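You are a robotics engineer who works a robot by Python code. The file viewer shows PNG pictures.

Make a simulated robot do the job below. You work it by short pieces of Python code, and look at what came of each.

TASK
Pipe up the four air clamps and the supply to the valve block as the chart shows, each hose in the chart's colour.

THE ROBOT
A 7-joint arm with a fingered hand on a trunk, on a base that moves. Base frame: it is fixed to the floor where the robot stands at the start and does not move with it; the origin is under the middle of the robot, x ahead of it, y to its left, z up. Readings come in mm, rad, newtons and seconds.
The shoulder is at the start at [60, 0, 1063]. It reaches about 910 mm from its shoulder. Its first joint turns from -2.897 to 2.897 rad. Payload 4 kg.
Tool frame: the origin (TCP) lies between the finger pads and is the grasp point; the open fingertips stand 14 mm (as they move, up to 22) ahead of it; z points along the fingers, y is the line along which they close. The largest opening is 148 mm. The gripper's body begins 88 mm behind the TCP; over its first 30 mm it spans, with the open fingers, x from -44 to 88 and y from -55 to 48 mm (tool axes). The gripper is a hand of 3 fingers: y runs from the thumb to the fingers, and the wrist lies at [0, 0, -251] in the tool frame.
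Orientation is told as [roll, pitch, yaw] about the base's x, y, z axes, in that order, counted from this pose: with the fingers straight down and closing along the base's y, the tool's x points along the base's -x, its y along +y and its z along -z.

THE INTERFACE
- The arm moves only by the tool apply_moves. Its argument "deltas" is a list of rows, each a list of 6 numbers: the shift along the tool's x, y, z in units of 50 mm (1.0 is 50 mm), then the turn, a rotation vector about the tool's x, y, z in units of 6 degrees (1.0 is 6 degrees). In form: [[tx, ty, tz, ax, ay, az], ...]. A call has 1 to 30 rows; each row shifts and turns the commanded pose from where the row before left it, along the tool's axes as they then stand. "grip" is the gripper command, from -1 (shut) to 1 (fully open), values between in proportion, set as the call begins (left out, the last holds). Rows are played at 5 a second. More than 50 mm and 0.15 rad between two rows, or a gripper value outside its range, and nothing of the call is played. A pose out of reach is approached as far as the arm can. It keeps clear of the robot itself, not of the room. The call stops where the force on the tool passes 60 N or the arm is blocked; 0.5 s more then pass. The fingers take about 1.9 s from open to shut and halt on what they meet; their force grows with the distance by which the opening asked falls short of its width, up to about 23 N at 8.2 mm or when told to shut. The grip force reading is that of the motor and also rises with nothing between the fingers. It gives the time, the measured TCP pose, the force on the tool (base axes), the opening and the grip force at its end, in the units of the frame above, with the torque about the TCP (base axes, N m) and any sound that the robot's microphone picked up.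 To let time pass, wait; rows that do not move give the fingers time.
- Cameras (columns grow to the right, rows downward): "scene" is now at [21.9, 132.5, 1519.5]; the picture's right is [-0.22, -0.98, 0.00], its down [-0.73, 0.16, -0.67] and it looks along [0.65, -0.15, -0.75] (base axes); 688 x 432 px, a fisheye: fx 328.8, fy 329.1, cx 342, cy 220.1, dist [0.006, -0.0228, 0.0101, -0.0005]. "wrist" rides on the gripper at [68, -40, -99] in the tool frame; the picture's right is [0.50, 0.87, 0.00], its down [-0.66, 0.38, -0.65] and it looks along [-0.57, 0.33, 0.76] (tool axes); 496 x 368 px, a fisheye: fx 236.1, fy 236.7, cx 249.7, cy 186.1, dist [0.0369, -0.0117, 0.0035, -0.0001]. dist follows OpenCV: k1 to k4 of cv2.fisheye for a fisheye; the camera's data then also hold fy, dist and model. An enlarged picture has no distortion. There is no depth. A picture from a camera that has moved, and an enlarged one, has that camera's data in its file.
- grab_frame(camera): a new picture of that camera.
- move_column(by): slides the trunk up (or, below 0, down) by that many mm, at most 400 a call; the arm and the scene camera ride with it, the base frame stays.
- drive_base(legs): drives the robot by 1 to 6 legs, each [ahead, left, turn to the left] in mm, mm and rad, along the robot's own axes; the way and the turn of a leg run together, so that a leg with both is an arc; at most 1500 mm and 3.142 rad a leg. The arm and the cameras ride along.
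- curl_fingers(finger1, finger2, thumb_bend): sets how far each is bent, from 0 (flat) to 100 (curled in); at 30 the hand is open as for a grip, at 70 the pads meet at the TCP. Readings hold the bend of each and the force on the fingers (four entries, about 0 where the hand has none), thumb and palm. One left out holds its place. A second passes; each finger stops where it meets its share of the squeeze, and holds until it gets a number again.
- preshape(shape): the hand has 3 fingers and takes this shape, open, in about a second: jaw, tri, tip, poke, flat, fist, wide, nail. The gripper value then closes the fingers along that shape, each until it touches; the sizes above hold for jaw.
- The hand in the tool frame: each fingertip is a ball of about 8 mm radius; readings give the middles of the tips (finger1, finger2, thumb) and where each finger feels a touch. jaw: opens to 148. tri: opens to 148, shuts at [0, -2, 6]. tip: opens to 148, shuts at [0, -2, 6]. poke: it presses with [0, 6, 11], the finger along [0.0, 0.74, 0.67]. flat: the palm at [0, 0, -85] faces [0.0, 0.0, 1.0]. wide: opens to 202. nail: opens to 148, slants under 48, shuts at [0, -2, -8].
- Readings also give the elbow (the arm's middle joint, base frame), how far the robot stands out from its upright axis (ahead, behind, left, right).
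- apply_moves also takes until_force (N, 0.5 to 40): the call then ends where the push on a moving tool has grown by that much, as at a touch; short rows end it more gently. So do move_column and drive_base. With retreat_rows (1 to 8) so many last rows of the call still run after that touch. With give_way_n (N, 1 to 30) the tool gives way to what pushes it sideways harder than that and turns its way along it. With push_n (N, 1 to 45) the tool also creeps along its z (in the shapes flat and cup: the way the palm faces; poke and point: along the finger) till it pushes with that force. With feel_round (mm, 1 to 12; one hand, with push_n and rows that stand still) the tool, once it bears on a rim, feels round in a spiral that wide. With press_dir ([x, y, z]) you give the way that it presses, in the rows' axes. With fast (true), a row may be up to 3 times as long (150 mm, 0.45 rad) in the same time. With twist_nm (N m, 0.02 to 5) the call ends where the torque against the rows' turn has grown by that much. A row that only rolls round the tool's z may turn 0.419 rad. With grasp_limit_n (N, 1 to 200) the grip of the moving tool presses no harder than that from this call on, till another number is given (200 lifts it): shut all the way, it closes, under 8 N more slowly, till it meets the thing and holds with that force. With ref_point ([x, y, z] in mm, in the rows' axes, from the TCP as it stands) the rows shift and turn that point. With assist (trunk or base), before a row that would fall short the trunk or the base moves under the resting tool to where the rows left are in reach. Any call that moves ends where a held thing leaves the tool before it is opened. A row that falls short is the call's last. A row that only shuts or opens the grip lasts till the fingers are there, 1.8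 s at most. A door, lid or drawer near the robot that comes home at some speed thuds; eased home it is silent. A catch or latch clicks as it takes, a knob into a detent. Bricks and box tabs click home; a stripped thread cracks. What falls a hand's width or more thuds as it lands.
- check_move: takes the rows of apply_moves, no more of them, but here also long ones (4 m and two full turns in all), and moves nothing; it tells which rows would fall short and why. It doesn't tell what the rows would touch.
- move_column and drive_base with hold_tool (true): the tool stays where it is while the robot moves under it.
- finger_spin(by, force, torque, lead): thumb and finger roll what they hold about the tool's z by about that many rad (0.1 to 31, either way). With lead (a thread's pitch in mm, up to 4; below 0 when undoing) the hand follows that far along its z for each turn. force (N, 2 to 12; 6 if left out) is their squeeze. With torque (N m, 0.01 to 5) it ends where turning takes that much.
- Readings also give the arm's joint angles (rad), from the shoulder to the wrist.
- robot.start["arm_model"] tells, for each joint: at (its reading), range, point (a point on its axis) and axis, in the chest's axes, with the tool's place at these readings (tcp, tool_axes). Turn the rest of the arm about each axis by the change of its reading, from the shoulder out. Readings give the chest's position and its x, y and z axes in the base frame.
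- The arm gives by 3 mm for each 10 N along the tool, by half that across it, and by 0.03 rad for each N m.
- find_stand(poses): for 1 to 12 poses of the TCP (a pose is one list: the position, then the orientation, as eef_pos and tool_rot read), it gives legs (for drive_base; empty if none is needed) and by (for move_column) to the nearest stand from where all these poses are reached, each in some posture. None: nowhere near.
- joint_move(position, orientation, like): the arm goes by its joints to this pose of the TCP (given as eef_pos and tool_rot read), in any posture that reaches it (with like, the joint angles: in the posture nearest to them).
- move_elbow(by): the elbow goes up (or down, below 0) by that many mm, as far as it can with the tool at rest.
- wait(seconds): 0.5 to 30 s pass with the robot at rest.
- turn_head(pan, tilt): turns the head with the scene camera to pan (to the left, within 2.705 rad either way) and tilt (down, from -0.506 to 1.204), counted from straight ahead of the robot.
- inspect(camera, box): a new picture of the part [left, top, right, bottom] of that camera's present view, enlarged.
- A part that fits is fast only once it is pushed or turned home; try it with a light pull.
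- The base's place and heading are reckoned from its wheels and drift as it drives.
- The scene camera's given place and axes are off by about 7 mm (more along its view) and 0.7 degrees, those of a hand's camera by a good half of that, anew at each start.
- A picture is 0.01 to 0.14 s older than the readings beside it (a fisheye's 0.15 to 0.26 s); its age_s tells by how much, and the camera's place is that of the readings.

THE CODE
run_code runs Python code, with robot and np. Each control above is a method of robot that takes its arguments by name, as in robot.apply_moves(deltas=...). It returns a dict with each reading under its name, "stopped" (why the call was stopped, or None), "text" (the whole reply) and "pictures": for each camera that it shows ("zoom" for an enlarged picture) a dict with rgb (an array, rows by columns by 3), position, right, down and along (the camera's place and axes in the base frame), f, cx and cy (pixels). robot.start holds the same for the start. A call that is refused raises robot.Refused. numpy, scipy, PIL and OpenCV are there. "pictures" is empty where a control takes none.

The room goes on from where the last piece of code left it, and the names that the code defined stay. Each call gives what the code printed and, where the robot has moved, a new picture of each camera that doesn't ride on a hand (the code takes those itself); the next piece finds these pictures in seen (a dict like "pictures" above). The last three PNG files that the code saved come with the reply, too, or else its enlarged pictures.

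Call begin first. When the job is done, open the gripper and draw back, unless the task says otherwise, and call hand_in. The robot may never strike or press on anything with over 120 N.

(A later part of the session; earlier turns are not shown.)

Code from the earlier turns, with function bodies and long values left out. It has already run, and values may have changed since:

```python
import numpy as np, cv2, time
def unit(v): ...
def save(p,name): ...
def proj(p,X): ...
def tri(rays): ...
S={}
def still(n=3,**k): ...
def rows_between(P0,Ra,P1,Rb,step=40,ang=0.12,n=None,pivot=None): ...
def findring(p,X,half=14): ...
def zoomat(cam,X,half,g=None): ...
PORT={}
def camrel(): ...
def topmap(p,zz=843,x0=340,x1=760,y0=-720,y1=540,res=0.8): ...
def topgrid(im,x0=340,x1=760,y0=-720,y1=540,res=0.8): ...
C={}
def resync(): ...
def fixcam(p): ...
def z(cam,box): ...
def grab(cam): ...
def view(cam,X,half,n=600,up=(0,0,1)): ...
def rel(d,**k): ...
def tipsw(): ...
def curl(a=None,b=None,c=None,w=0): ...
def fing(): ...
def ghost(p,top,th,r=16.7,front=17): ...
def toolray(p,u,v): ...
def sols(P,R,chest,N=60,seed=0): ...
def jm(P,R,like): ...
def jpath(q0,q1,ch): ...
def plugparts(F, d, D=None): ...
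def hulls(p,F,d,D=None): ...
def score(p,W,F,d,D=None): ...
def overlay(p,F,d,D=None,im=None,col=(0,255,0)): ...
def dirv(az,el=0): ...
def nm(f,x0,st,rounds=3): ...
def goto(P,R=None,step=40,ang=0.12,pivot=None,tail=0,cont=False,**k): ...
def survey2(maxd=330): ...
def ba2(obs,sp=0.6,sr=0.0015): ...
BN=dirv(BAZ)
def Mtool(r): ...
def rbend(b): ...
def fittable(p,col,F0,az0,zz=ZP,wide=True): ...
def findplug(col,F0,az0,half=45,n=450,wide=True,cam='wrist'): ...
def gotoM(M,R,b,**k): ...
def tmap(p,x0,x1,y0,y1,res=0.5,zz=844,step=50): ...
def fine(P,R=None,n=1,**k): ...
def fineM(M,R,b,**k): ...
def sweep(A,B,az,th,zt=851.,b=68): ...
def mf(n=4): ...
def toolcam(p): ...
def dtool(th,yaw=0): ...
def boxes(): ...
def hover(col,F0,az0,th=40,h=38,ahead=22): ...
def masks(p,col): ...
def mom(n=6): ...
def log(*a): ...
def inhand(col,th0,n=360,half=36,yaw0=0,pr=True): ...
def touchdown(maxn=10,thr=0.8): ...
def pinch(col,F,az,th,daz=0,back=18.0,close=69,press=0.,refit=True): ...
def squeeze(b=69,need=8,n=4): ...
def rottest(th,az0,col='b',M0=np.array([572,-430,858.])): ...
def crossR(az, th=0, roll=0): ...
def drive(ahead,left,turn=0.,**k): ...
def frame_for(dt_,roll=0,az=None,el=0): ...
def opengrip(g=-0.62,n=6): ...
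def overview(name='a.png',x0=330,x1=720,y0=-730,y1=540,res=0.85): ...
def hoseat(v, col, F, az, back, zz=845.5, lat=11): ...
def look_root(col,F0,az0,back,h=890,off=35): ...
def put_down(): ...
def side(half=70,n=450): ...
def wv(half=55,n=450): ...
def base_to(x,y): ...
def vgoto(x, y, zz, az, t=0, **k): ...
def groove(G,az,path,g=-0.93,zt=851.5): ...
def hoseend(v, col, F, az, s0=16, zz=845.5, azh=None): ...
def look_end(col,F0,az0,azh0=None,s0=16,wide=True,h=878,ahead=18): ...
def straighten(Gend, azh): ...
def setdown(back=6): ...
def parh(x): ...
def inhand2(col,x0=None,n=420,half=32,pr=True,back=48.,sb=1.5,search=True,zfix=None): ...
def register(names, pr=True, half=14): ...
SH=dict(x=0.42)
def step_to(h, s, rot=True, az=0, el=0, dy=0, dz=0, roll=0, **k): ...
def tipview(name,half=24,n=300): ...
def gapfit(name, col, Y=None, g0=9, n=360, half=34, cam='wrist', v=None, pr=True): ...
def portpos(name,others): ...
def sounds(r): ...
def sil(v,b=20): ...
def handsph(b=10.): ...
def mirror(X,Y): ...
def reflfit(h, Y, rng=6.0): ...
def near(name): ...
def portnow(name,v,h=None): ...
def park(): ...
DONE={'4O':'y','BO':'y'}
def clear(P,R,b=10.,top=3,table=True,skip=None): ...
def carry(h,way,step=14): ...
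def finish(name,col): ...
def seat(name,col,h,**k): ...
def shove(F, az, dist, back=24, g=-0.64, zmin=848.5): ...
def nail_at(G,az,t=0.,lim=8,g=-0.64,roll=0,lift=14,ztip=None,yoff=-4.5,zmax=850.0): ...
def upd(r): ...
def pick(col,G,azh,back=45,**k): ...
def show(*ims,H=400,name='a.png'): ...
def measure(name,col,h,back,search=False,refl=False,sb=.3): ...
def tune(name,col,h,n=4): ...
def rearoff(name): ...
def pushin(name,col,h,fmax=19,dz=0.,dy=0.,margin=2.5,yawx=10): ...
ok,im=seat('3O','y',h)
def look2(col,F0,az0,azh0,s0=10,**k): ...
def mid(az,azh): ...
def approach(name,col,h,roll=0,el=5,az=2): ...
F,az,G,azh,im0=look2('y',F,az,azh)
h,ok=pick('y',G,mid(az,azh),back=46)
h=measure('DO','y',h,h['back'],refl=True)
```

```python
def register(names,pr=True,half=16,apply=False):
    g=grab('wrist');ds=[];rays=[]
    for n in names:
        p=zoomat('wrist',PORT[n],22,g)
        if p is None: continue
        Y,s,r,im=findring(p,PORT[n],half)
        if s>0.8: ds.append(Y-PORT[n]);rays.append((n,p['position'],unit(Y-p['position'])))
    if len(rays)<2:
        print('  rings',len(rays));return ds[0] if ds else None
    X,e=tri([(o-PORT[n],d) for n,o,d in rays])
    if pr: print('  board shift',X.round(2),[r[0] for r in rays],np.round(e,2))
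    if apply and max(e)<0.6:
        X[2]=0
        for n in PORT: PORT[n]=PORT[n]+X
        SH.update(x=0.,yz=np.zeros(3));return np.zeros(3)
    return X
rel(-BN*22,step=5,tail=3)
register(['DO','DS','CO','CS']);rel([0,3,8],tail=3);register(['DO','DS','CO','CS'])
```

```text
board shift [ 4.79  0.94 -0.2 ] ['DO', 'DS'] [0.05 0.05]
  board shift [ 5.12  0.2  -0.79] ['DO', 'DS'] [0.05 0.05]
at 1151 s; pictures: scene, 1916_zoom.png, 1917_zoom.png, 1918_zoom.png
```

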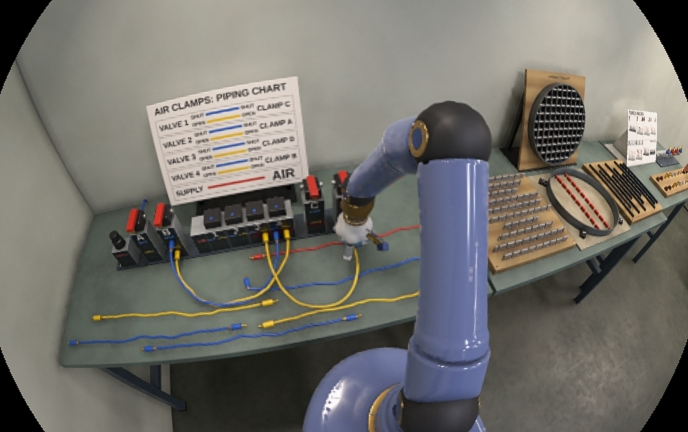

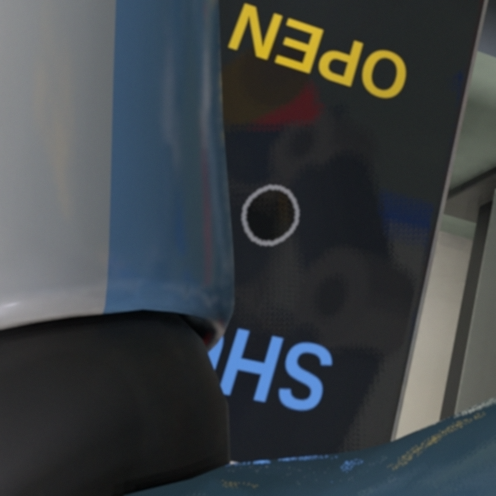

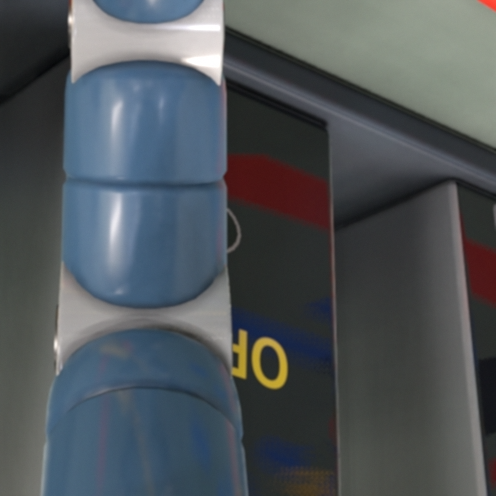

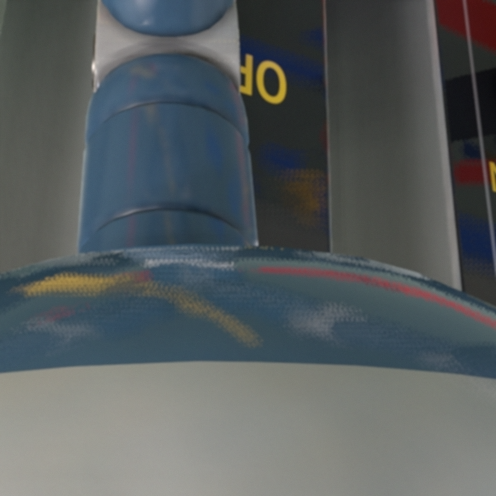

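```python
import inspect as _ins
print({k:v for k,v in h.items() if k!='im'})
print(SH, DONE)
show(grab('wrist')['rgb'])
```

```text
{'F': array([-42.103,  -7.857,  -6.123]), 'd': array([-0.996, -0.04 ,  0.08 ]), 'tip': array([-56.545,  -8.433,  -4.966]), 'x': array([-42.103,  -7.857,  -6.123,  -4.578,  -2.285]), 'q': 0.9679626586844305, 'v': {'position': array([ 551.518, -433.496,  957.034]), 'right': array([ 0.406, -0.912,  0.061]), 'down': array([-0.472, -0.266, -0.84 ]), 'along': array([ 0.782,  0.313, -0.539]), 'f': np.float64(955.2028681426115), 'cx': 260.0, 'cy': 260.0, 'rgb': array([[[103, 101, 100],
        [ 97,  95,  94],
        [ 93,  91,  90],
        ...,
        [ 59,  83, 105],
        [ 59,  83, 105],
        [ 58,  83, 105]],

       [[111, 108, 107],
        [105, 102, 101],
        [100,  97,  96],
        ...,
        [ 59,  83, 105],
        [ 59,  84, 105],
        [ 58,  84, 105]],

       [[119, 116, 115],
        [112, 109, 108],
        [107, 104, 103],
        ...,
        [ 59,  83, 105],
        [ 60,  84, 106],
        [ 58,  84, 106]],

       ...,

       [[108, 140, 172],
        [107, 139, 170],
        [107, 139, 170],
        ...,
        [132, 143, 130],
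        [132, 143, 129],
        [133, 144, 130]],

       [[107, 139, 171],
        [107, 139, 171],
        [107, 137, 170],
        ...,
        [133, 144, 131],
        [133, 144, 130],
        [133, 144, 130]],

       [[107, 139, 171],
        [107, 138, 171],
        [106, 137, 170],
        ...,
        [134, 145, 131],
        [134, 145, 131],
        [134, 145, 131]]], shape=(520, 520, 3), dtype=uint8), 'P': array([ 630.285, -385.064,  867.529]), 'R': array([[-0.982, -0.094,  0.164],
       [-0.094,  0.996,  0.008],
       [-0.164, -0.008, -0.986]]), 'cam': 'wrist', 'src': {'position': array([ 551.518, -433.496,  957.034]), 'right': array([-0.575,  0.813, -0.093]), 'down': array([0.502, 0.441, 0.744]), 'along': array([ 0.646,  0.382, -0.661]), 'f': 745.5, 'cx': 377.1, 'cy': 139.5, 'age_s': 0.17, 'rgb': array([[[148, 158, 146],
        [148, 159, 146],
        [148, 158, 145],
        ...,
        [172, 143,  46],
        [165, 140,  57],
        [164, 141,  68]],

       [[148, 158, 146],
        [149, 159, 146],
        [148, 158, 145],
        ...,
        [170, 144,  57],
        [160, 139,  68],
        [155, 137,  78]],

       [[148, 157, 145],
        [149, 158, 146],
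        [149, 158, 145],
        ...,
        [162, 141,  68],
        [149, 134,  79],
        [136, 126,  84]],

       ...,

       [[ 61,  87, 111],
        [ 60,  86, 109],
        [ 62,  87, 110],
        ...,
        [ 72,  66,  33],
        [ 61,  56,  30],
        [ 54,  49,  29]],

       [[ 61,  88, 112],
        [ 62,  88, 111],
        [ 62,  87, 110],
        ...,
        [120, 106,  49],
        [105,  93,  45],
        [ 90,  79,  39]],

       [[ 63,  88, 113],
        [ 62,  87, 110],
        [ 62,  87, 110],
        ...,
        [162, 144,  65],
        [143, 127,  59],
        [126, 110,  52]]], shape=(496, 496, 3), dtype=uint8), 'raw': (array([ 551.1, -431.9,  954.2]), array([[-0.573,  0.503,  0.647],
       [ 0.815,  0.433,  0.385],
       [-0.087,  0.748, -0.658]])), 'P': array([ 630.285, -385.064,  867.529]), 'R': array([[-0.982, -0.094,  0.164],
       [-0.094,  0.996,  0.008],
       [-0.164, -0.008, -0.986]])}}, 't': {'position': array([  67.178,  -41.556, -101.595]), 'right': array([-0.324, -0.946,  0.   ]), 'down': array([ 0.627, -0.214,  0.749]), 'along': array([-0.709,  0.243,  0.662]), 'f': np.float64(955.2028681426115), 'cx': 260.0, 'cy': 260.0, 'rgb': array([[[103, 101, 100],
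        [ 97,  95,  94],
        [ 93,  91,  90],
        ...,
        [ 59,  83, 105],
        [ 59,  83, 105],
        [ 58,  83, 105]],

       [[111, 108, 107],
        [105, 102, 101],
        [100,  97,  96],
        ...,
        [ 59,  83, 105],
        [ 59,  84, 105],
        [ 58,  84, 105]],

       [[119, 116, 115],
        [112, 109, 108],
        [107, 104, 103],
        ...,
        [ 59,  83, 105],
        [ 60,  84, 106],
        [ 58,  84, 106]],

       ...,

       [[108, 140, 172],
        [107, 139, 170],
        [107, 139, 170],
        ...,
        [132, 143, 130],
        [132, 143, 129],
        [133, 144, 130]],

       [[107, 139, 171],
        [107, 139, 171],
        [107, 137, 170],
        ...,
        [133, 144, 131],
        [133, 144, 130],
        [133, 144, 130]],

       [[107, 139, 171],
        [107, 138, 171],
        [106, 137, 170],
        ...,
        [134, 145, 131],
        [134, 145, 131],
        [134, 145, 131]]], shape=(520, 520, 3), dtype=uint8), 'P': array([ 630.285, -385.064,  867.529]), 'R': array([[-0.982, -0.094,  0.164],
       [-0.094,  0.996,  0.008],
       [-0.164, -0.008, -0.986]]), 'cam': 'wrist', 'src': {'position': array([ 551.518, -433.496,  957.034]), 'right': array([-0.575,  0.813, -0.093]), 'down': array([0.502, 0.441, 0.744]), 'along': array([ 0.646,  0.382, -0.661]), 'f': 745.5, 'cx': 377.1, 'cy': 139.5, 'age_s': 0.17, 'rgb': array([[[148, 158, 146],
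        [148, 159, 146],
        [148, 158, 145],
        ...,
        [172, 143,  46],
        [165, 140,  57],
        [164, 141,  68]],

       [[148, 158, 146],
        [149, 159, 146],
        [148, 158, 145],
        ...,
        [170, 144,  57],
        [160, 139,  68],
        [155, 137,  78]],

       [[148, 157, 145],
        [149, 158, 146],
        [149, 158, 145],
        ...,
        [162, 141,  68],
        [149, 134,  79],
        [136, 126,  84]],

       ...,

       [[ 61,  87, 111],
        [ 60,  86, 109],
        [ 62,  87, 110],
        ...,
        [ 72,  66,  33],
        [ 61,  56,  30],
        [ 54,  49,  29]],

       [[ 61,  88, 112],
        [ 62,  88, 111],
        [ 62,  87, 110],
        ...,
        [120, 106,  49],
        [105,  93,  45],
        [ 90,  79,  39]],

       [[ 63,  88, 113],
        [ 62,  87, 110],
        [ 62,  87, 110],
        ...,
        [162, 144,  65],
        [143, 127,  59],
        [126, 110,  52]]], shape=(496, 496, 3), dtype=uint8), 'raw': (array([ 551.1, -431.9,  954.2]), array([[-0.573,  0.503,  0.647],
       [ 0.815,  0.433,  0.385],
       [-0.087,  0.748, -0.658]])), 'P': array([ 630.285, -385.064,  867.529]), 'R': array([[-0.982, -0.094,  0.164],
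       [-0.094,  0.996,  0.008],
       [-0.164, -0.008, -0.986]])}}, 'back': np.float64(42.522366270639694), 'rs': 0.7257505059242249, 'e': array([-5.892, -1.7  ,  2.26 ]), 'dw': array([0.995, 0.054, 0.085])}
{'x': np.float64(0.16513100125094282), 'Y': array([ 691.65 , -386.417,  879.522]), 'yz': array([ 0.  , -0.8 ,  1.55]), 'I': {'Q': array([-11.996,  -1.913,  -6.236]), 'Yc': array([ 687.399, -154.374,  882.671]), 'pose': <function pushin.<locals>.pose at 0x7f901a392d40>, 'need': (11.0, 7.699999999999999), 'f0': array([-0.01, -0.21, -0.09]), 'name': '3O', 'col': 'y', 's': 23.9, 'log': ['lean 11', '-0.5:0.5', '1.5:0.3', '3:0.1', '4.2:0.1', '5.4:0.7', '6.6:1.6', '7.2:2.0', '7.8:1.7', '8.4:2.7', '9.9:3.4', '11.4:2.9', '12.9:3.3', '14.4:5.3', '15.9:8.1', '17.4:8.9', '18.9:11.0', '19.9:11.2', '20.9:13.2', '21.9:13.8', '22.9:14.4', '23.9:10.5']}} {'4O': 'y', 'BO': 'y', '4S': 'b', 'BS': 'b', '3O': 'y'}
at 1151 s; pictures: a.png
```

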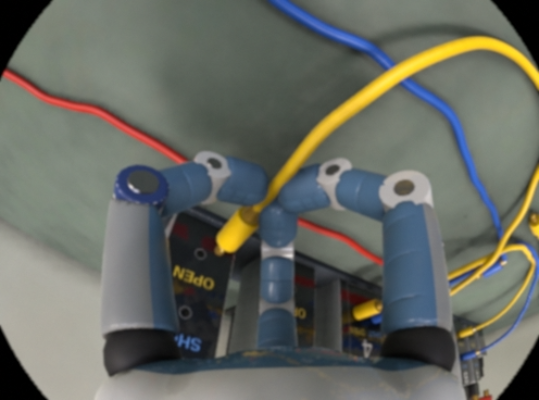

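```python
print(register(['DO','DS'],apply=True), PORT['DO'])
h['back']=45.5
h=approach('DO','y',h)
show(h['im'])
```

```text
board shift [ 5.12  0.2  -0.79] ['DO', 'DS'] [0.05 0.05]
[0. 0. 0.] [ 696.601 -385.416  877.972]
  tip-port [-4.7  0.2 -0.6] axis az 2.3 el 4.6 hand el -4.9 yaw -2.2 back 45.7 q 0.96 ring 0.80 refl 0.25 (28)
at 1155 s; pictures: scene, a.png
```

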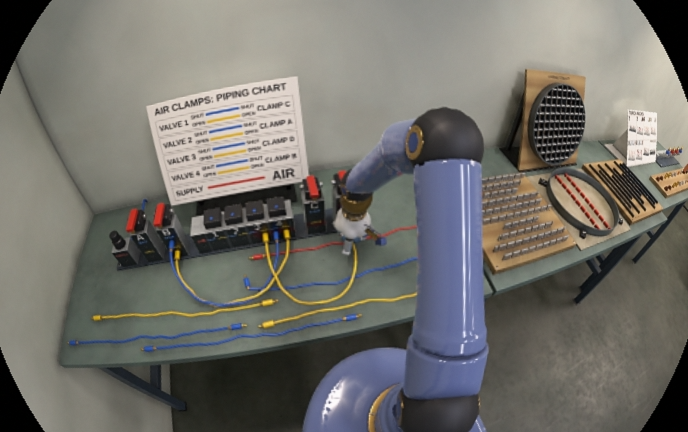

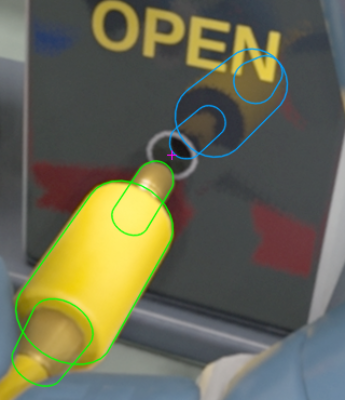

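```python
ok,im=seat('DO','y',h)
print(ok,DONE)
show(im)
```

```text
lean 3 -0.5:0.1 1.5:0.0 3:-0.2 4.2:1.1 5.4:2.9 6:1.8 6.6:3.2 7.2:3.5 8.7:2.8 10.2:4.5 11.7:5.8 13.2:7.3 14.7:9.4 16.2:11.3 17.7:8.4 ['heard: snap']
  pull [-3.7, -1.7, 2.3]
  gap 1.6 az -1.2 el 2.0 [-0.2  0.2]
  DONE ['4O', 'BO', '4S', 'BS', '3O', 'DO']
True {'4O': 'y', 'BO': 'y', '4S': 'b', 'BS': 'b', '3O': 'y', 'DO': 'y'}
at 1183 s; pictures: scene, a.png
```

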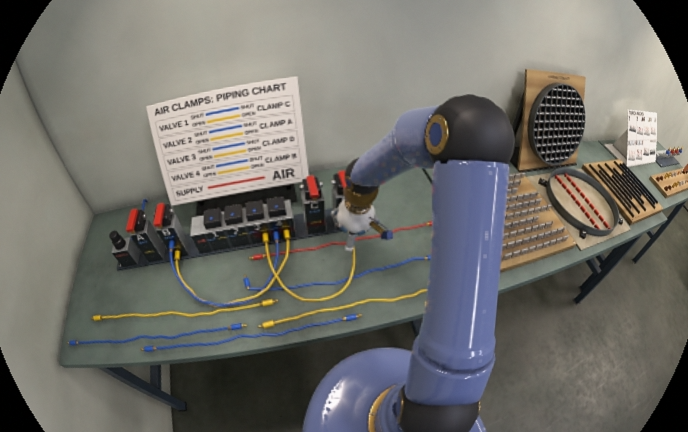

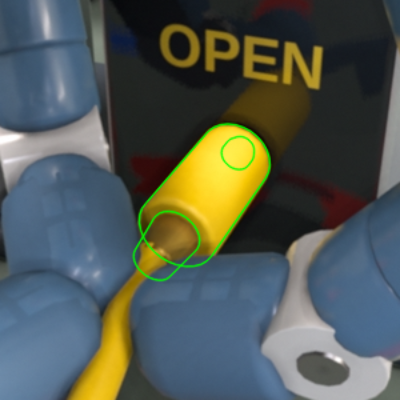

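```python
park(); overview('b.png'); print(S['r']['robot x, y, heading'])
```

```text
[70.9, -381.4, 0.003]
at 1187 s; pictures: scene, b.png
```

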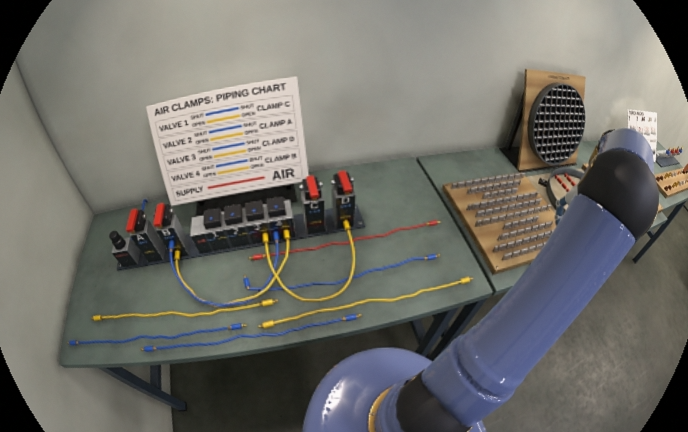

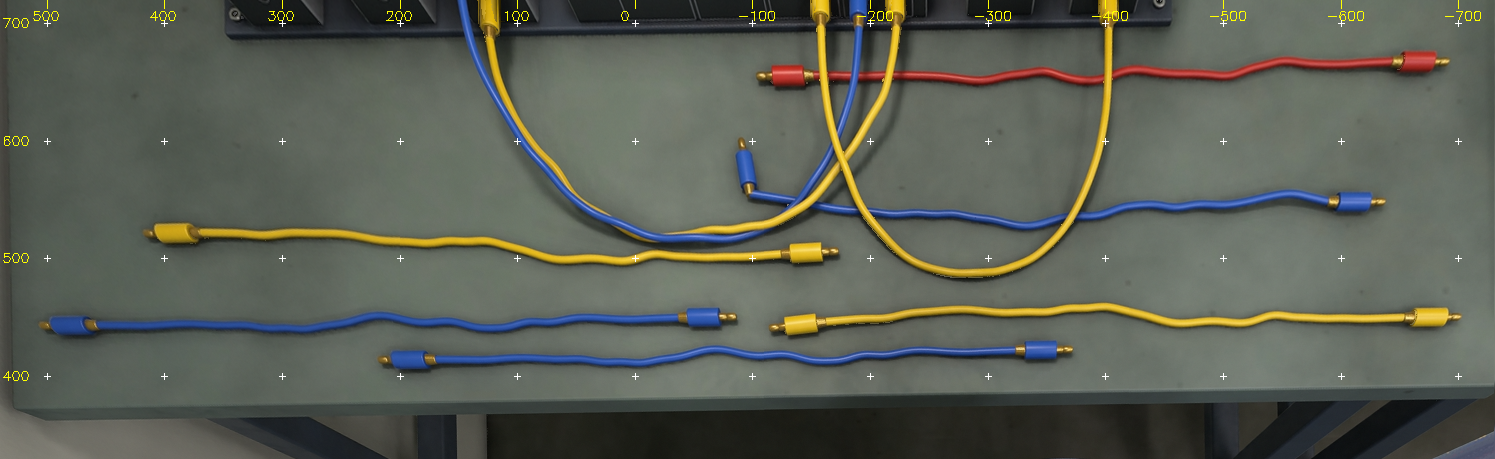

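```python
print({k:v for k,v in S['r'].items() if k not in('pictures','text')})
for P,az in [([550,-600,847],-90),([550,-780,1100],-90),([550,-800,1250],-90),([560,-720,1450],-60),([560,-650,1450],0),([630,-125,890],0)]:
    r=robot.find_stand(poses=[list(P)+[0,0,float(np.radians(az))]]);print(P,az,r['text'][:200])
```

```text
{'stopped': None, 'time': 1187.1, 'eef_pos': [378.6, -830.6, 1078.7], 'tool_rot': [0.0, 0.001, -0.694], 'force': [0.4, -0.5, 0.3], 'mean force': [-0.13, -0.88, -0.03], 'moment': [0.0, -0.01, 0.0], 'gripper_width': 20.8, 'grasp_force': 0.1, 'shape': 'nail', 'bend': [69.0, 69.0, 57.0], 'finger forces': [0.0, 0.0, 0.0, 0.1, 0.0, 0.1], 'fingertips': [[16.7, 10.6, -7.5], [-16.3, 9.4, -8.6], [0.3, -18.7, -8.1]], 'joint angles': [1.152, 0.52, 0.122, 1.41, -0.065, 1.215, -1.894], 'elbow': [213.2, -560.5, 1409.6], "joints allow a turn about the tool's z of": [5.585, -1.222], 'trunk travel left (down, up)': [-569.0, 21.0], 'robot x, y, heading': [70.9, -381.4, 0.003], 'stands out': [380.0, 344.0, 323.0, 511.0], 'chest position': [69.0, -381.4, 1133.6], 'chest axes': [[1.0, 0.0033, -0.0001], [-0.0033, 1.0, -0.0001], [0.0001, 0.0001, 1.0]], 'head pan, tilt': [-0.222, 0.841]}
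[550, -600, 847] -90 legs: []
by: 0.0
[550, -780, 1100] -90 legs: [[75.0, -75.0, 0.0]]
by: 0.0
[550, -800, 1250] -90 legs: [[75.0, -300.0, 0.0]]
by: 0.0
[560, -720, 1450] -60 legs: None
by: None
[560, -650, 1450] 0 legs: None
by: None
[630, -125, 890] 0 legs: [[75.0, 0.0, 0.0]]
by: 0.0
at 1187 s; pictures: scene
```

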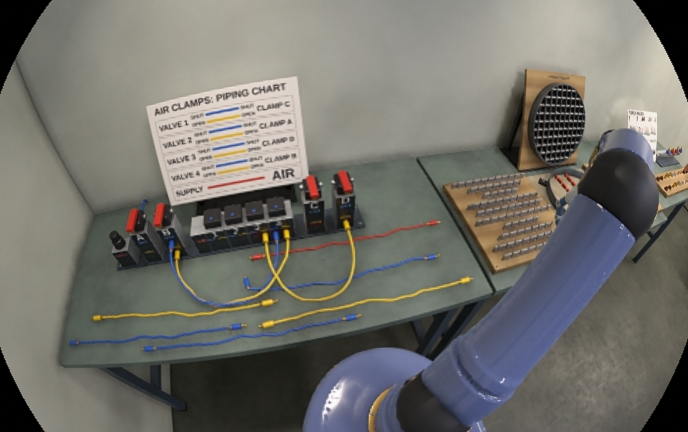

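```python
vgoto(500,-620,1000,-90)
still(3,grip=-0.6)
F,az,G,azh,im0=look2('b',[550,-615],-90,-98)
show(im0)
```

```text
  F [ 543.2 -608.4  847. ] az -90.0 q 0.76 G [ 545.5 -564.6  845.5] azh -100.9
  F [ 543.8 -607.4  847. ] az -90.6 q 0.81 G [ 546.6 -563.7  845.5] azh -100.0
at 1192 s; pictures: scene, a.png
```

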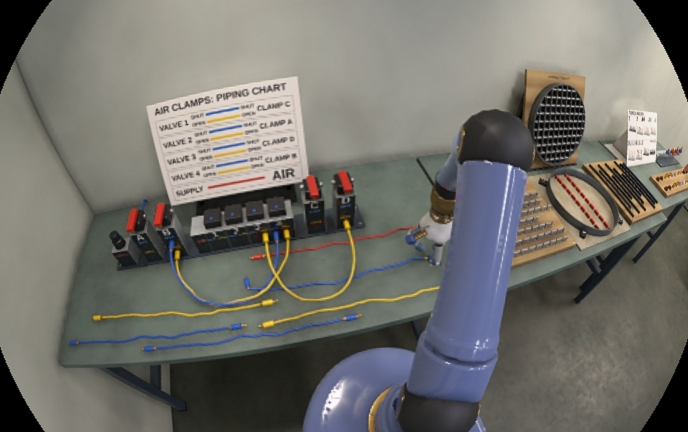

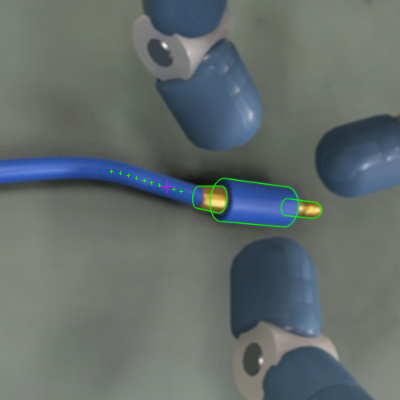

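```python
h,ok=pick('b',G,mid(az,azh),back=46);print(ok)
show(h['im'])
def chk(way):
    P,R=C['P'],C['R'];rows=[]
    for p,a,t in way:
        Rn=crossR(a,t);rows+=rows_between(P,R,np.array(p,float),Rn,120,0.3);P,R=np.array(p,float),Rn
    print(len(rows),robot.check_move(deltas=[list(map(float,r)) for r in rows[:30]])['text'][:500])
way=[((550,-680,930),-90,0),((550,-740,1050),-90,15),((550,-780,1200),-85,35),((550,-760,1350),-70,50),((560,-700,1470),-45,55),((570,-660,1470),0,55)]
print(crossR(0,30)[:,0],crossR(0,30)[:,2])
chk(way)
```

```text
nail z [847.6 848.  846.9] -> [847.4 847.6 846.8] w 6.1 lifted w 6.0 gf 8.1
  inhand F [-33.4  -5.3  -7.5] el 14.5 yaw -14.2 q 0.58 tip [-47.1  -8.7 -11.2] gf 8.1 0.1
False
[-0.866  0.    -0.5  ] [ 0.5    0.    -0.866]
13 every row is in reach
fingertips at the last pose, as now bent (base frame): [[557.0, -654.0, 1467.0], [568.0, -652.0, 1482.0], [562.0, -670.0, 1474.0]]
at 1204 s; pictures: scene, a.png
```

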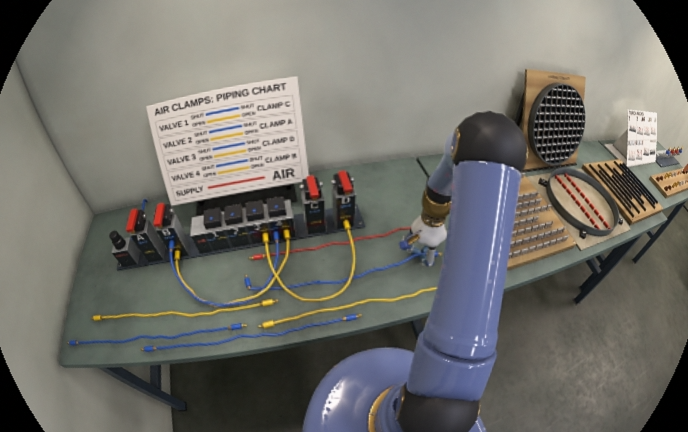

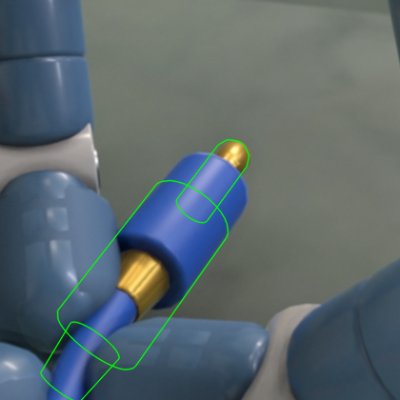

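```python
put_down()
still(3,grip=-0.6)
F,az,G,azh,im0=look2('b',F,az,azh)
v=view('wrist',F-dirv(az)*20,36,600,up=(1,0,0))
show(im0,overlay(v,F,dirv(az)),v['rgb'])
```

```text
  F [ 541.1 -607.   847. ] az -97.6 q 0.80 G [ 546.8 -563.4  845.5] azh -95.2
at 1212 s; pictures: scene, a.png
```

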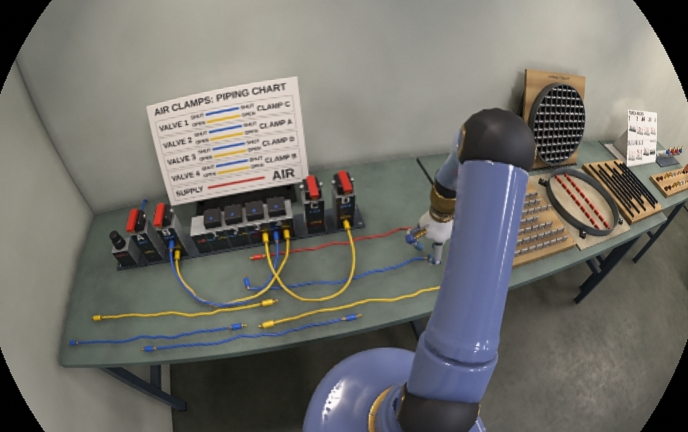

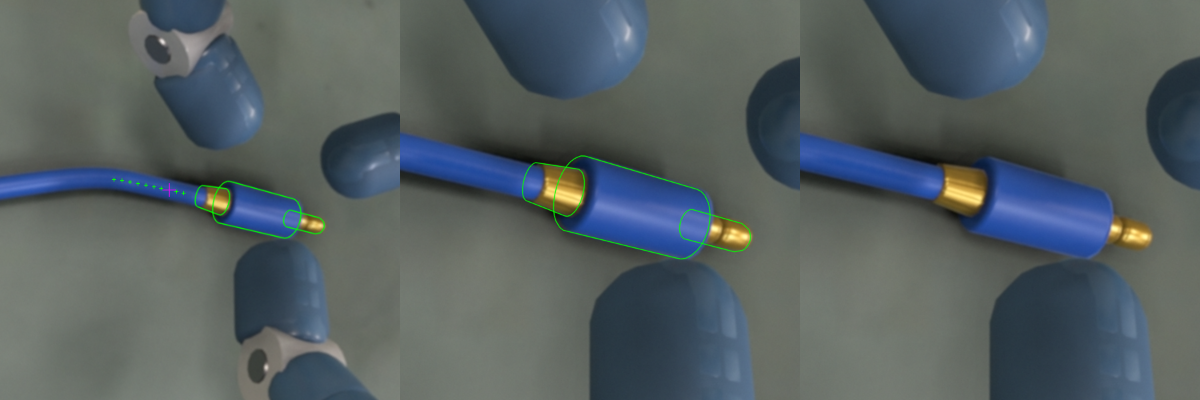

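```python
G2=G+dirv(azh)*1.3
h,ok=pick('b',G2,mid(az,azh),back=45);print(ok,S['r']['fingertips'],S['r']['finger forces'])
show(h['im'])
```

```text
nail z [849.2 848.6 848.9] -> [850.7 849.2 849.2] w 7.1 lifted w 6.5 gf 3.3
  inhand F [-43.2  -8.5  -1.6] el -5.7 yaw -7.6 q 0.77 tip [-57.5 -10.4  -0.2] gf 3.3 0.1
True [[8.9, 6.0, -9.9], [-5.8, 5.0, -8.0], [-0.5, -12.5, -8.2]] [0.0, 0.1, 0.0, 0.0, 0.1, 0.0]
at 1223 s; pictures: scene, a.png
```

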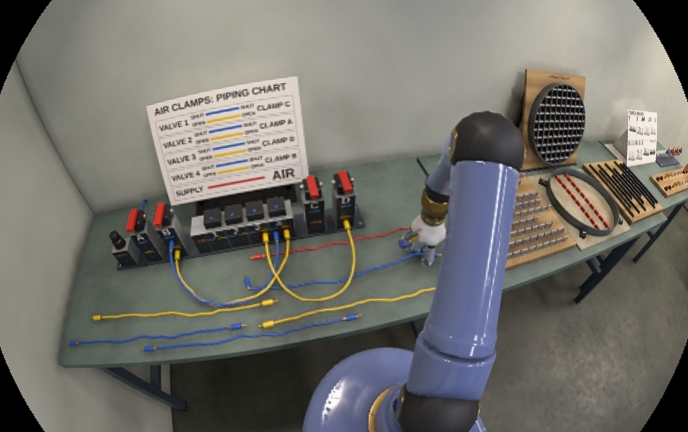

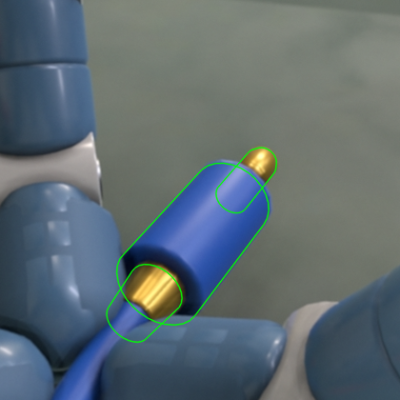

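```python
put_down()
still(3,grip=-0.6)
F,az,G,azh,im0=look2('b',F,az,azh,s0=9.4)
h,ok=pick('b',G,mid(az,azh),back=45.5,g=-0.62);print(ok,S['r']['fingertips'],S['r']['finger forces'])
show(im0,h['im'])
```

```text
F [ 540.6 -608.4  847. ] az -101.9 q 0.70 G [ 549.5 -565.9  845.5] azh -99.1
  nail z [848.1 847.4 848.7] -> [847.3 848.  848. ] w 5.3 lifted w 3.8 gf 3.2
  inhand F [-45.4  -3.6  -1.9] el -6.2 yaw -2.7 q 0.77 tip [-59.8  -4.3  -0.3] gf 3.2 0.4
True [[8.8, 6.1, -6.8], [-8.8, 6.6, -6.4], [0.1, -10.6, -6.9]] [0.0, 0.4, 0.0, 0.0, 0.0, 0.1]
at 1241 s; pictures: scene, a.png
```

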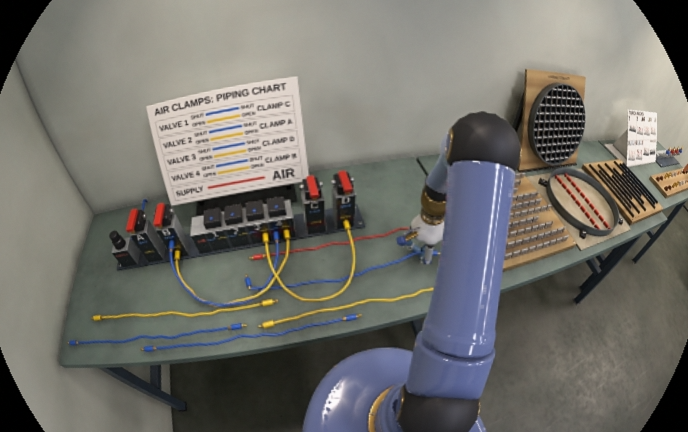

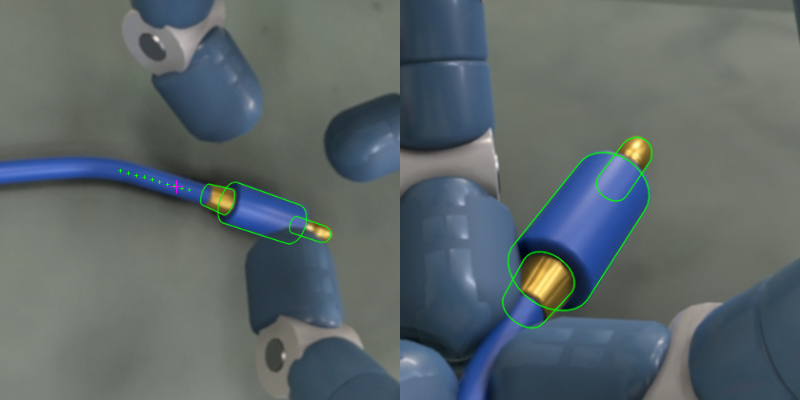

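```python
print(S['r']['text'])
rel([0,0,-12],step=4,tail=2,cont=True)
r=still(6,grip=-1,grasp_limit_n=8);print(r['gripper_width'],r['grasp_force'],r['fingertips'],r['finger forces'])
r=still(6,grip=-1,grasp_limit_n=12);print(r['gripper_width'],r['grasp_force'],r['fingertips'],r['finger forces'])
h=inhand2('b',x0=h['x'],back=45.5,sb=1);h['back']=45.5
show(h['im'],grab('wrist')['rgb'])
```

```text
time: 1241.0
eef_pos: [557.4, -565.4, 858.3]
tool_rot: [-0.003, -0.004, -1.755]
force: [-0.9, -0.1, -1.0]
mean force: [0.24, -0.1, -0.54]
moment: [-0.01, 0.06, -0.01]
gripper_width: 3.8
grasp_force: 3.2
shape: nail
bend: [73.0, 73.0, 62.0]
finger forces: [0.0, 0.4, 0.0, 0.0, 0.0, 0.1]
fingertips: [[8.8, 6.1, -6.8], [-8.8, 6.6, -6.4], [0.1, -10.6, -6.9]]
joint angles: [0.401, 0.742, -0.014, 1.806, 0.009, 0.595, -0.232]
elbow: [364.9, -478.5, 1357.3]
joints allow a turn about the tool's z of: [4.014, -3.665]
trunk travel left (down, up): [-569.0, 21.0]
robot x, y, heading: [70.9, -381.4, 0.003]
stands out: [543.0, 344.0, 322.0, 325.0]
chest position: [69.0, -381.5, 1133.6]
chest axes: [[1.0, 0.0032, -0.0001], [-0.0032, 1.0, 0.0], [0.0001, 0.0, 1.0]]
head pan, tilt: [-0.222, 0.841]
3.8 3.6 [[8.8, 6.1, -6.8], [-8.8, 6.6, -6.4], [0.1, -10.6, -6.9]] [0.0, 0.3, 0.0, 0.0, 0.0, 0.0]
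3.3 5.1 [[8.8, 6.1, -6.8], [-8.8, 6.6, -6.4], [0.1, -10.6, -6.9]] [0.1, 0.3, 0.0, 0.0, 0.1, 0.1]
  inhand F [-45.   -3.7  -2. ] el -6.7 yaw -2.4 q 0.76 tip [-59.4  -4.3  -0.3] gf 5.1 0.3
at 1245 s; pictures: scene, a.png
```

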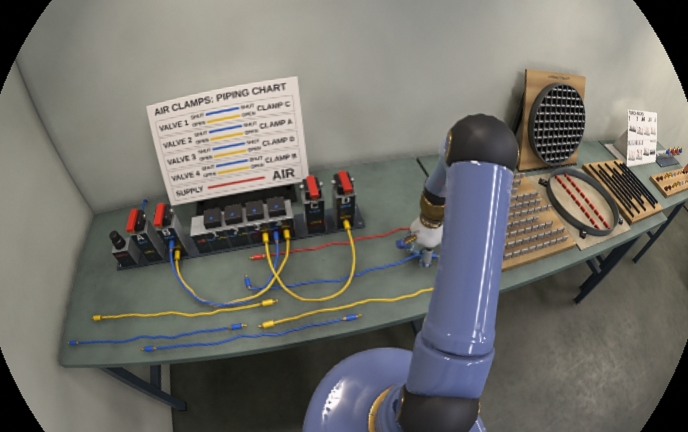

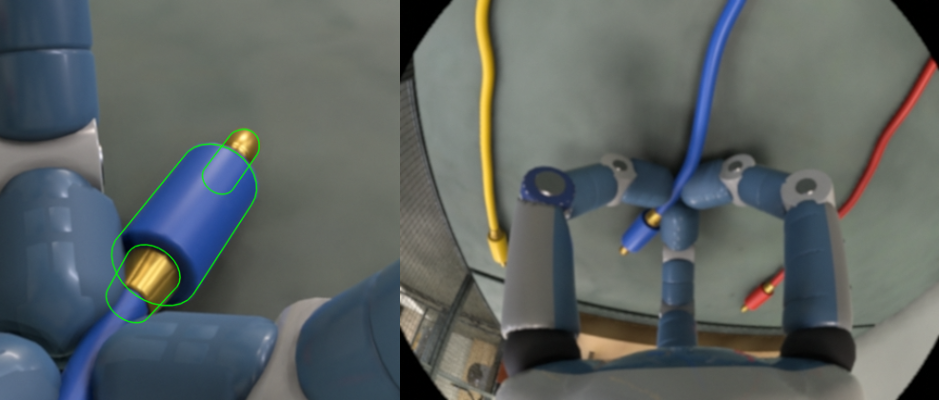

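```python
def sv(box,n=None):
    return z('scene',box)['rgb']
def lead(way,step=10,uf=4):
    for p,a,t in way:
        r=goto(np.array(p,float),crossR(a,t),step=step,ang=0.05,tail=3,until_force=uf)
        print(p,'f',r['mean force'],'w',r['gripper_width'],r['grasp_force'],r.get('stopped'))
        if r.get('stopped'): return False
    return True
rel([0,0,20],step=5,cont=True)
lead([((555,-640,900),-95,0),((555,-700,960),-92,5),((550,-750,1060),-90,15)])
show(sv([200,170,480,370]),grab('wrist')['rgb'])
```

```text
(555, -640, 900) f [0.04, 0.01, -0.51] w 3.3 5.0 None
(555, -700, 960) f [0.06, 0.01, 0.23] w 4.0 5.3 None
(550, -750, 1060) f [0.15, -0.45, -0.17] w 4.0 5.8 None
at 1259 s; pictures: scene, a.png
```

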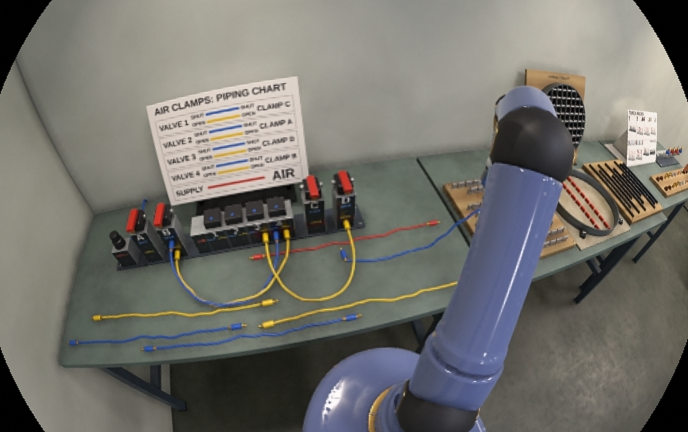

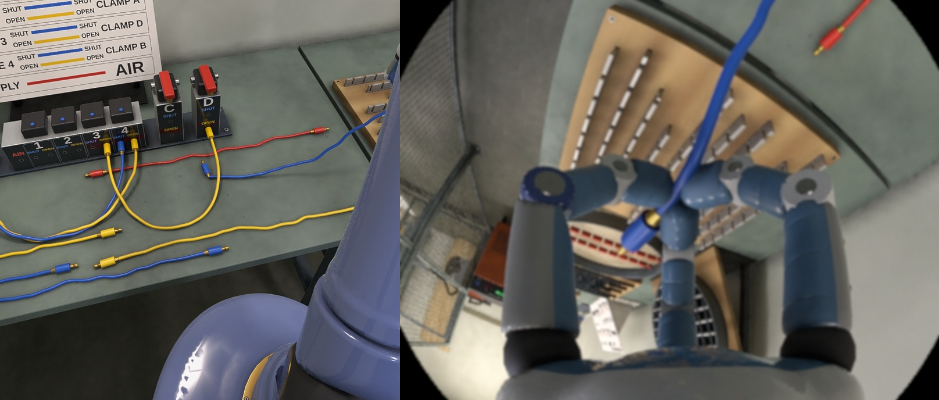

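```python
lead([((550,-780,1150),-88,28),((550,-780,1280),-80,42)])
a=sv([280,130,560,330])
lead([((555,-740,1400),-60,52),((560,-700,1460),-40,55)])
show(a,sv([280,100,560,330]),grab('wrist')['rgb'])
```

```text
(550, -780, 1150) f [-0.05, 0.0, -0.27] w 4.0 5.1 None
(550, -780, 1280) f [-0.1, 0.01, -0.29] w 4.0 5.0 None
(555, -740, 1400) f [0.08, -0.28, -0.25] w 4.0 5.7 None
(560, -700, 1460) f [0.02, 0.29, -0.2] w 4.0 5.7 None
at 1280 s; pictures: scene, a.png
```

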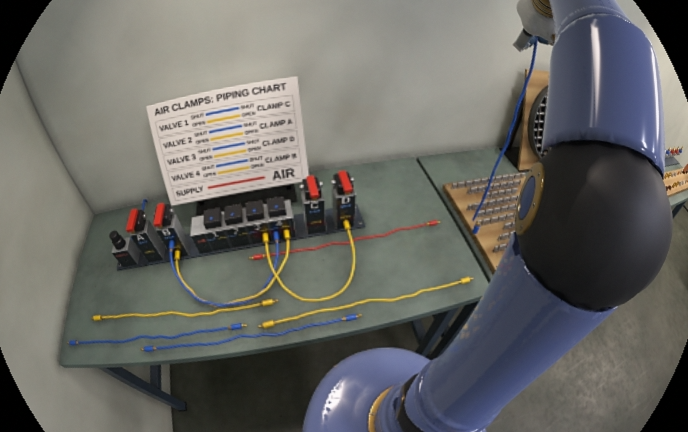

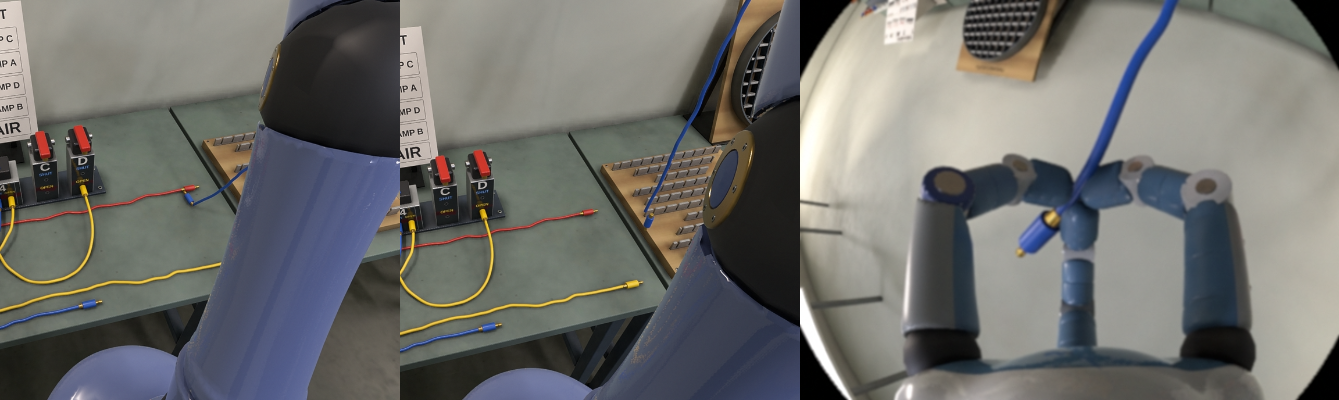

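```python
g=grab('scene');print(proj(g,np.array([[510,-660,860],[560,-700,860],[540,-750,860],[540,-700,900]])))
lead([((600,-600,1470),0,55)])
wait_=robot.wait(seconds=2)
g=grab('scene');print(proj(g,np.array([[540,-600,860],[540,-600,900],[560,-650,860]])))
show(g['rgb'],grab('wrist')['rgb'])
```

```text
[[453.625 261.356]
 [458.616 244.881]
 [475.769 246.88 ]
 [465.316 241.625]]
(600, -600, 1470) f [-0.35, 0.04, -0.54] w 4.0 4.9 None
[[430.606 257.116]
 [433.689 248.463]
 [443.658 248.139]]
at 1290 s; pictures: scene, a.png
```

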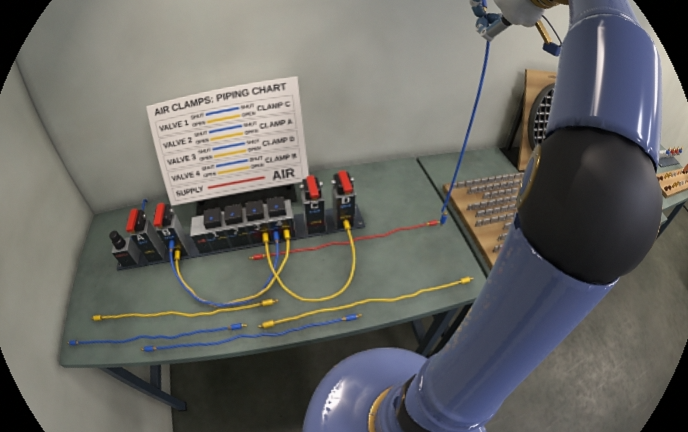

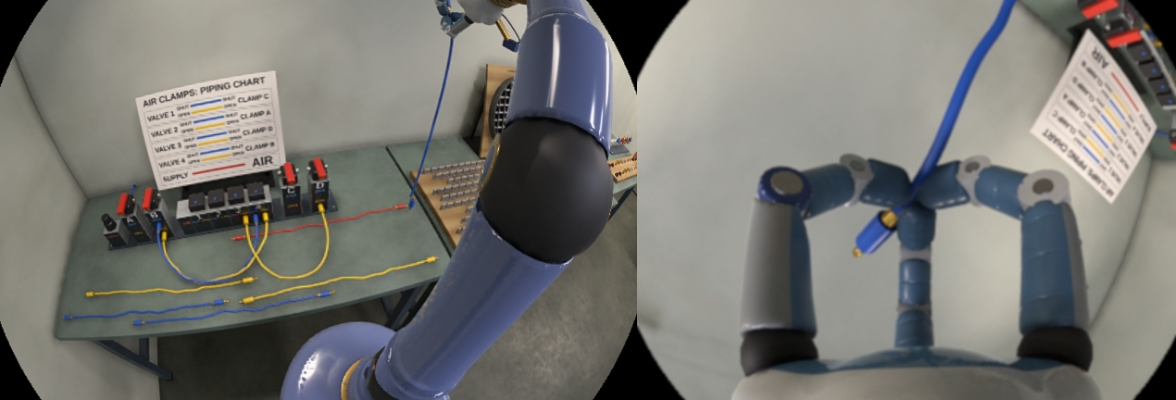

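```python
way=[((590,-635,1440),35,55),((590,-635,1375),40,55),((590,-590,1345),45,53),((590,-540,1320),50,50),((590,-432,1275),55,42)]
chk(way+[((590,-273,1183),55,25),((590,-181,1085),45,10),((590,-127,994),30,0)])
ims=[]
for w in way:
    if not lead([w],step=8): break
    ims.append(sv([360,170,500,310]))
show(*ims[1:])
```

```text
13 every row is in reach
fingertips at the last pose, as now bent (base frame): [[579.0, -126.0, 1002.0], [593.0, -117.0, 1001.0], [595.0, -137.0, 1002.0]]
(590, -635, 1440) f [0.4, -0.23, -0.19] w 4.0 5.2 None
(590, -635, 1375) f [0.03, 0.18, -0.56] w 4.0 5.6 None
(590, -590, 1345) f [-0.04, 0.06, -0.25] w 4.0 6.1 None
(590, -540, 1320) f [0.06, -0.03, -0.72] w 4.0 4.7 None
(590, -432, 1275) f [-0.08, 0.47, -0.62] w 4.0 5.0 None
at 1311 s; pictures: scene, a.png
```

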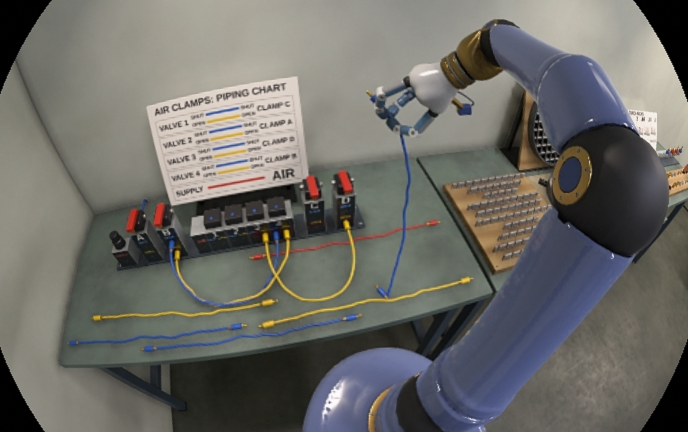

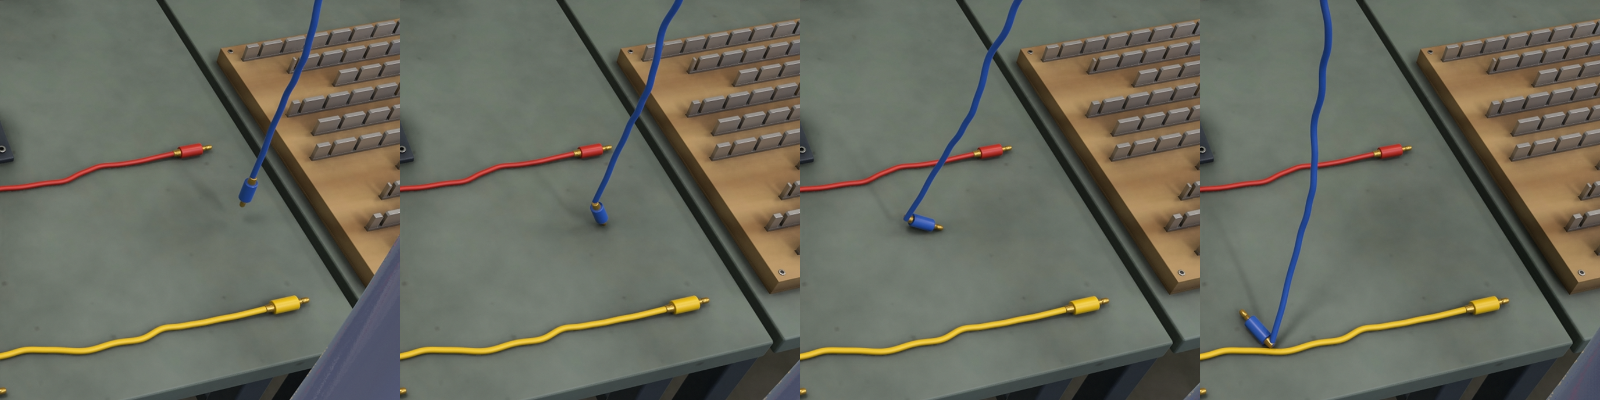

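```python
way=[((590,-440,1340),65,45),((590,-470,1385),80,45)]
chk(way+[((590,-470,1330),88,40),((590,-400,1260),90,30),((590,-300,1150),90,20)])
ims=[]
for w in way:
    if not lead([w],step=8): break
    ims.append(sv([340,170,480,310]))
show(*ims)
```

```text
6 would fall short: row 2 (row 2: joint 6 at its end (1 is at the shoulder); short by 3.0 mm and 0.017 rad; another posture of the arm reaches the last pose; with assist the robot looks for a place from which the rows are in reach)
fingertips at the last pose, as now bent (base frame): [[583.0, -311.0, 1155.0], [582.0, -294.0, 1160.0], [600.0, -302.0, 1158.0]]
(590, -440, 1340) f [0.02, -0.14, -0.55] w 4.0 5.2 None
Traceback (most recent call last):
  File "code135", line 5, in <module>
    if not lead([w],step=8): break
           ~~~~^^^^^^^^^^^^
  File "code131", line 6, in lead
    print(p,'f',r['mean force'],'w',r['gripper_width'],r['grasp_force'],r.get('stopped'))
                ~^^^^^^^^^^^^^^
KeyError: 'mean force'
at 1317 s; pictures: scene, 2101_zoom.png
```

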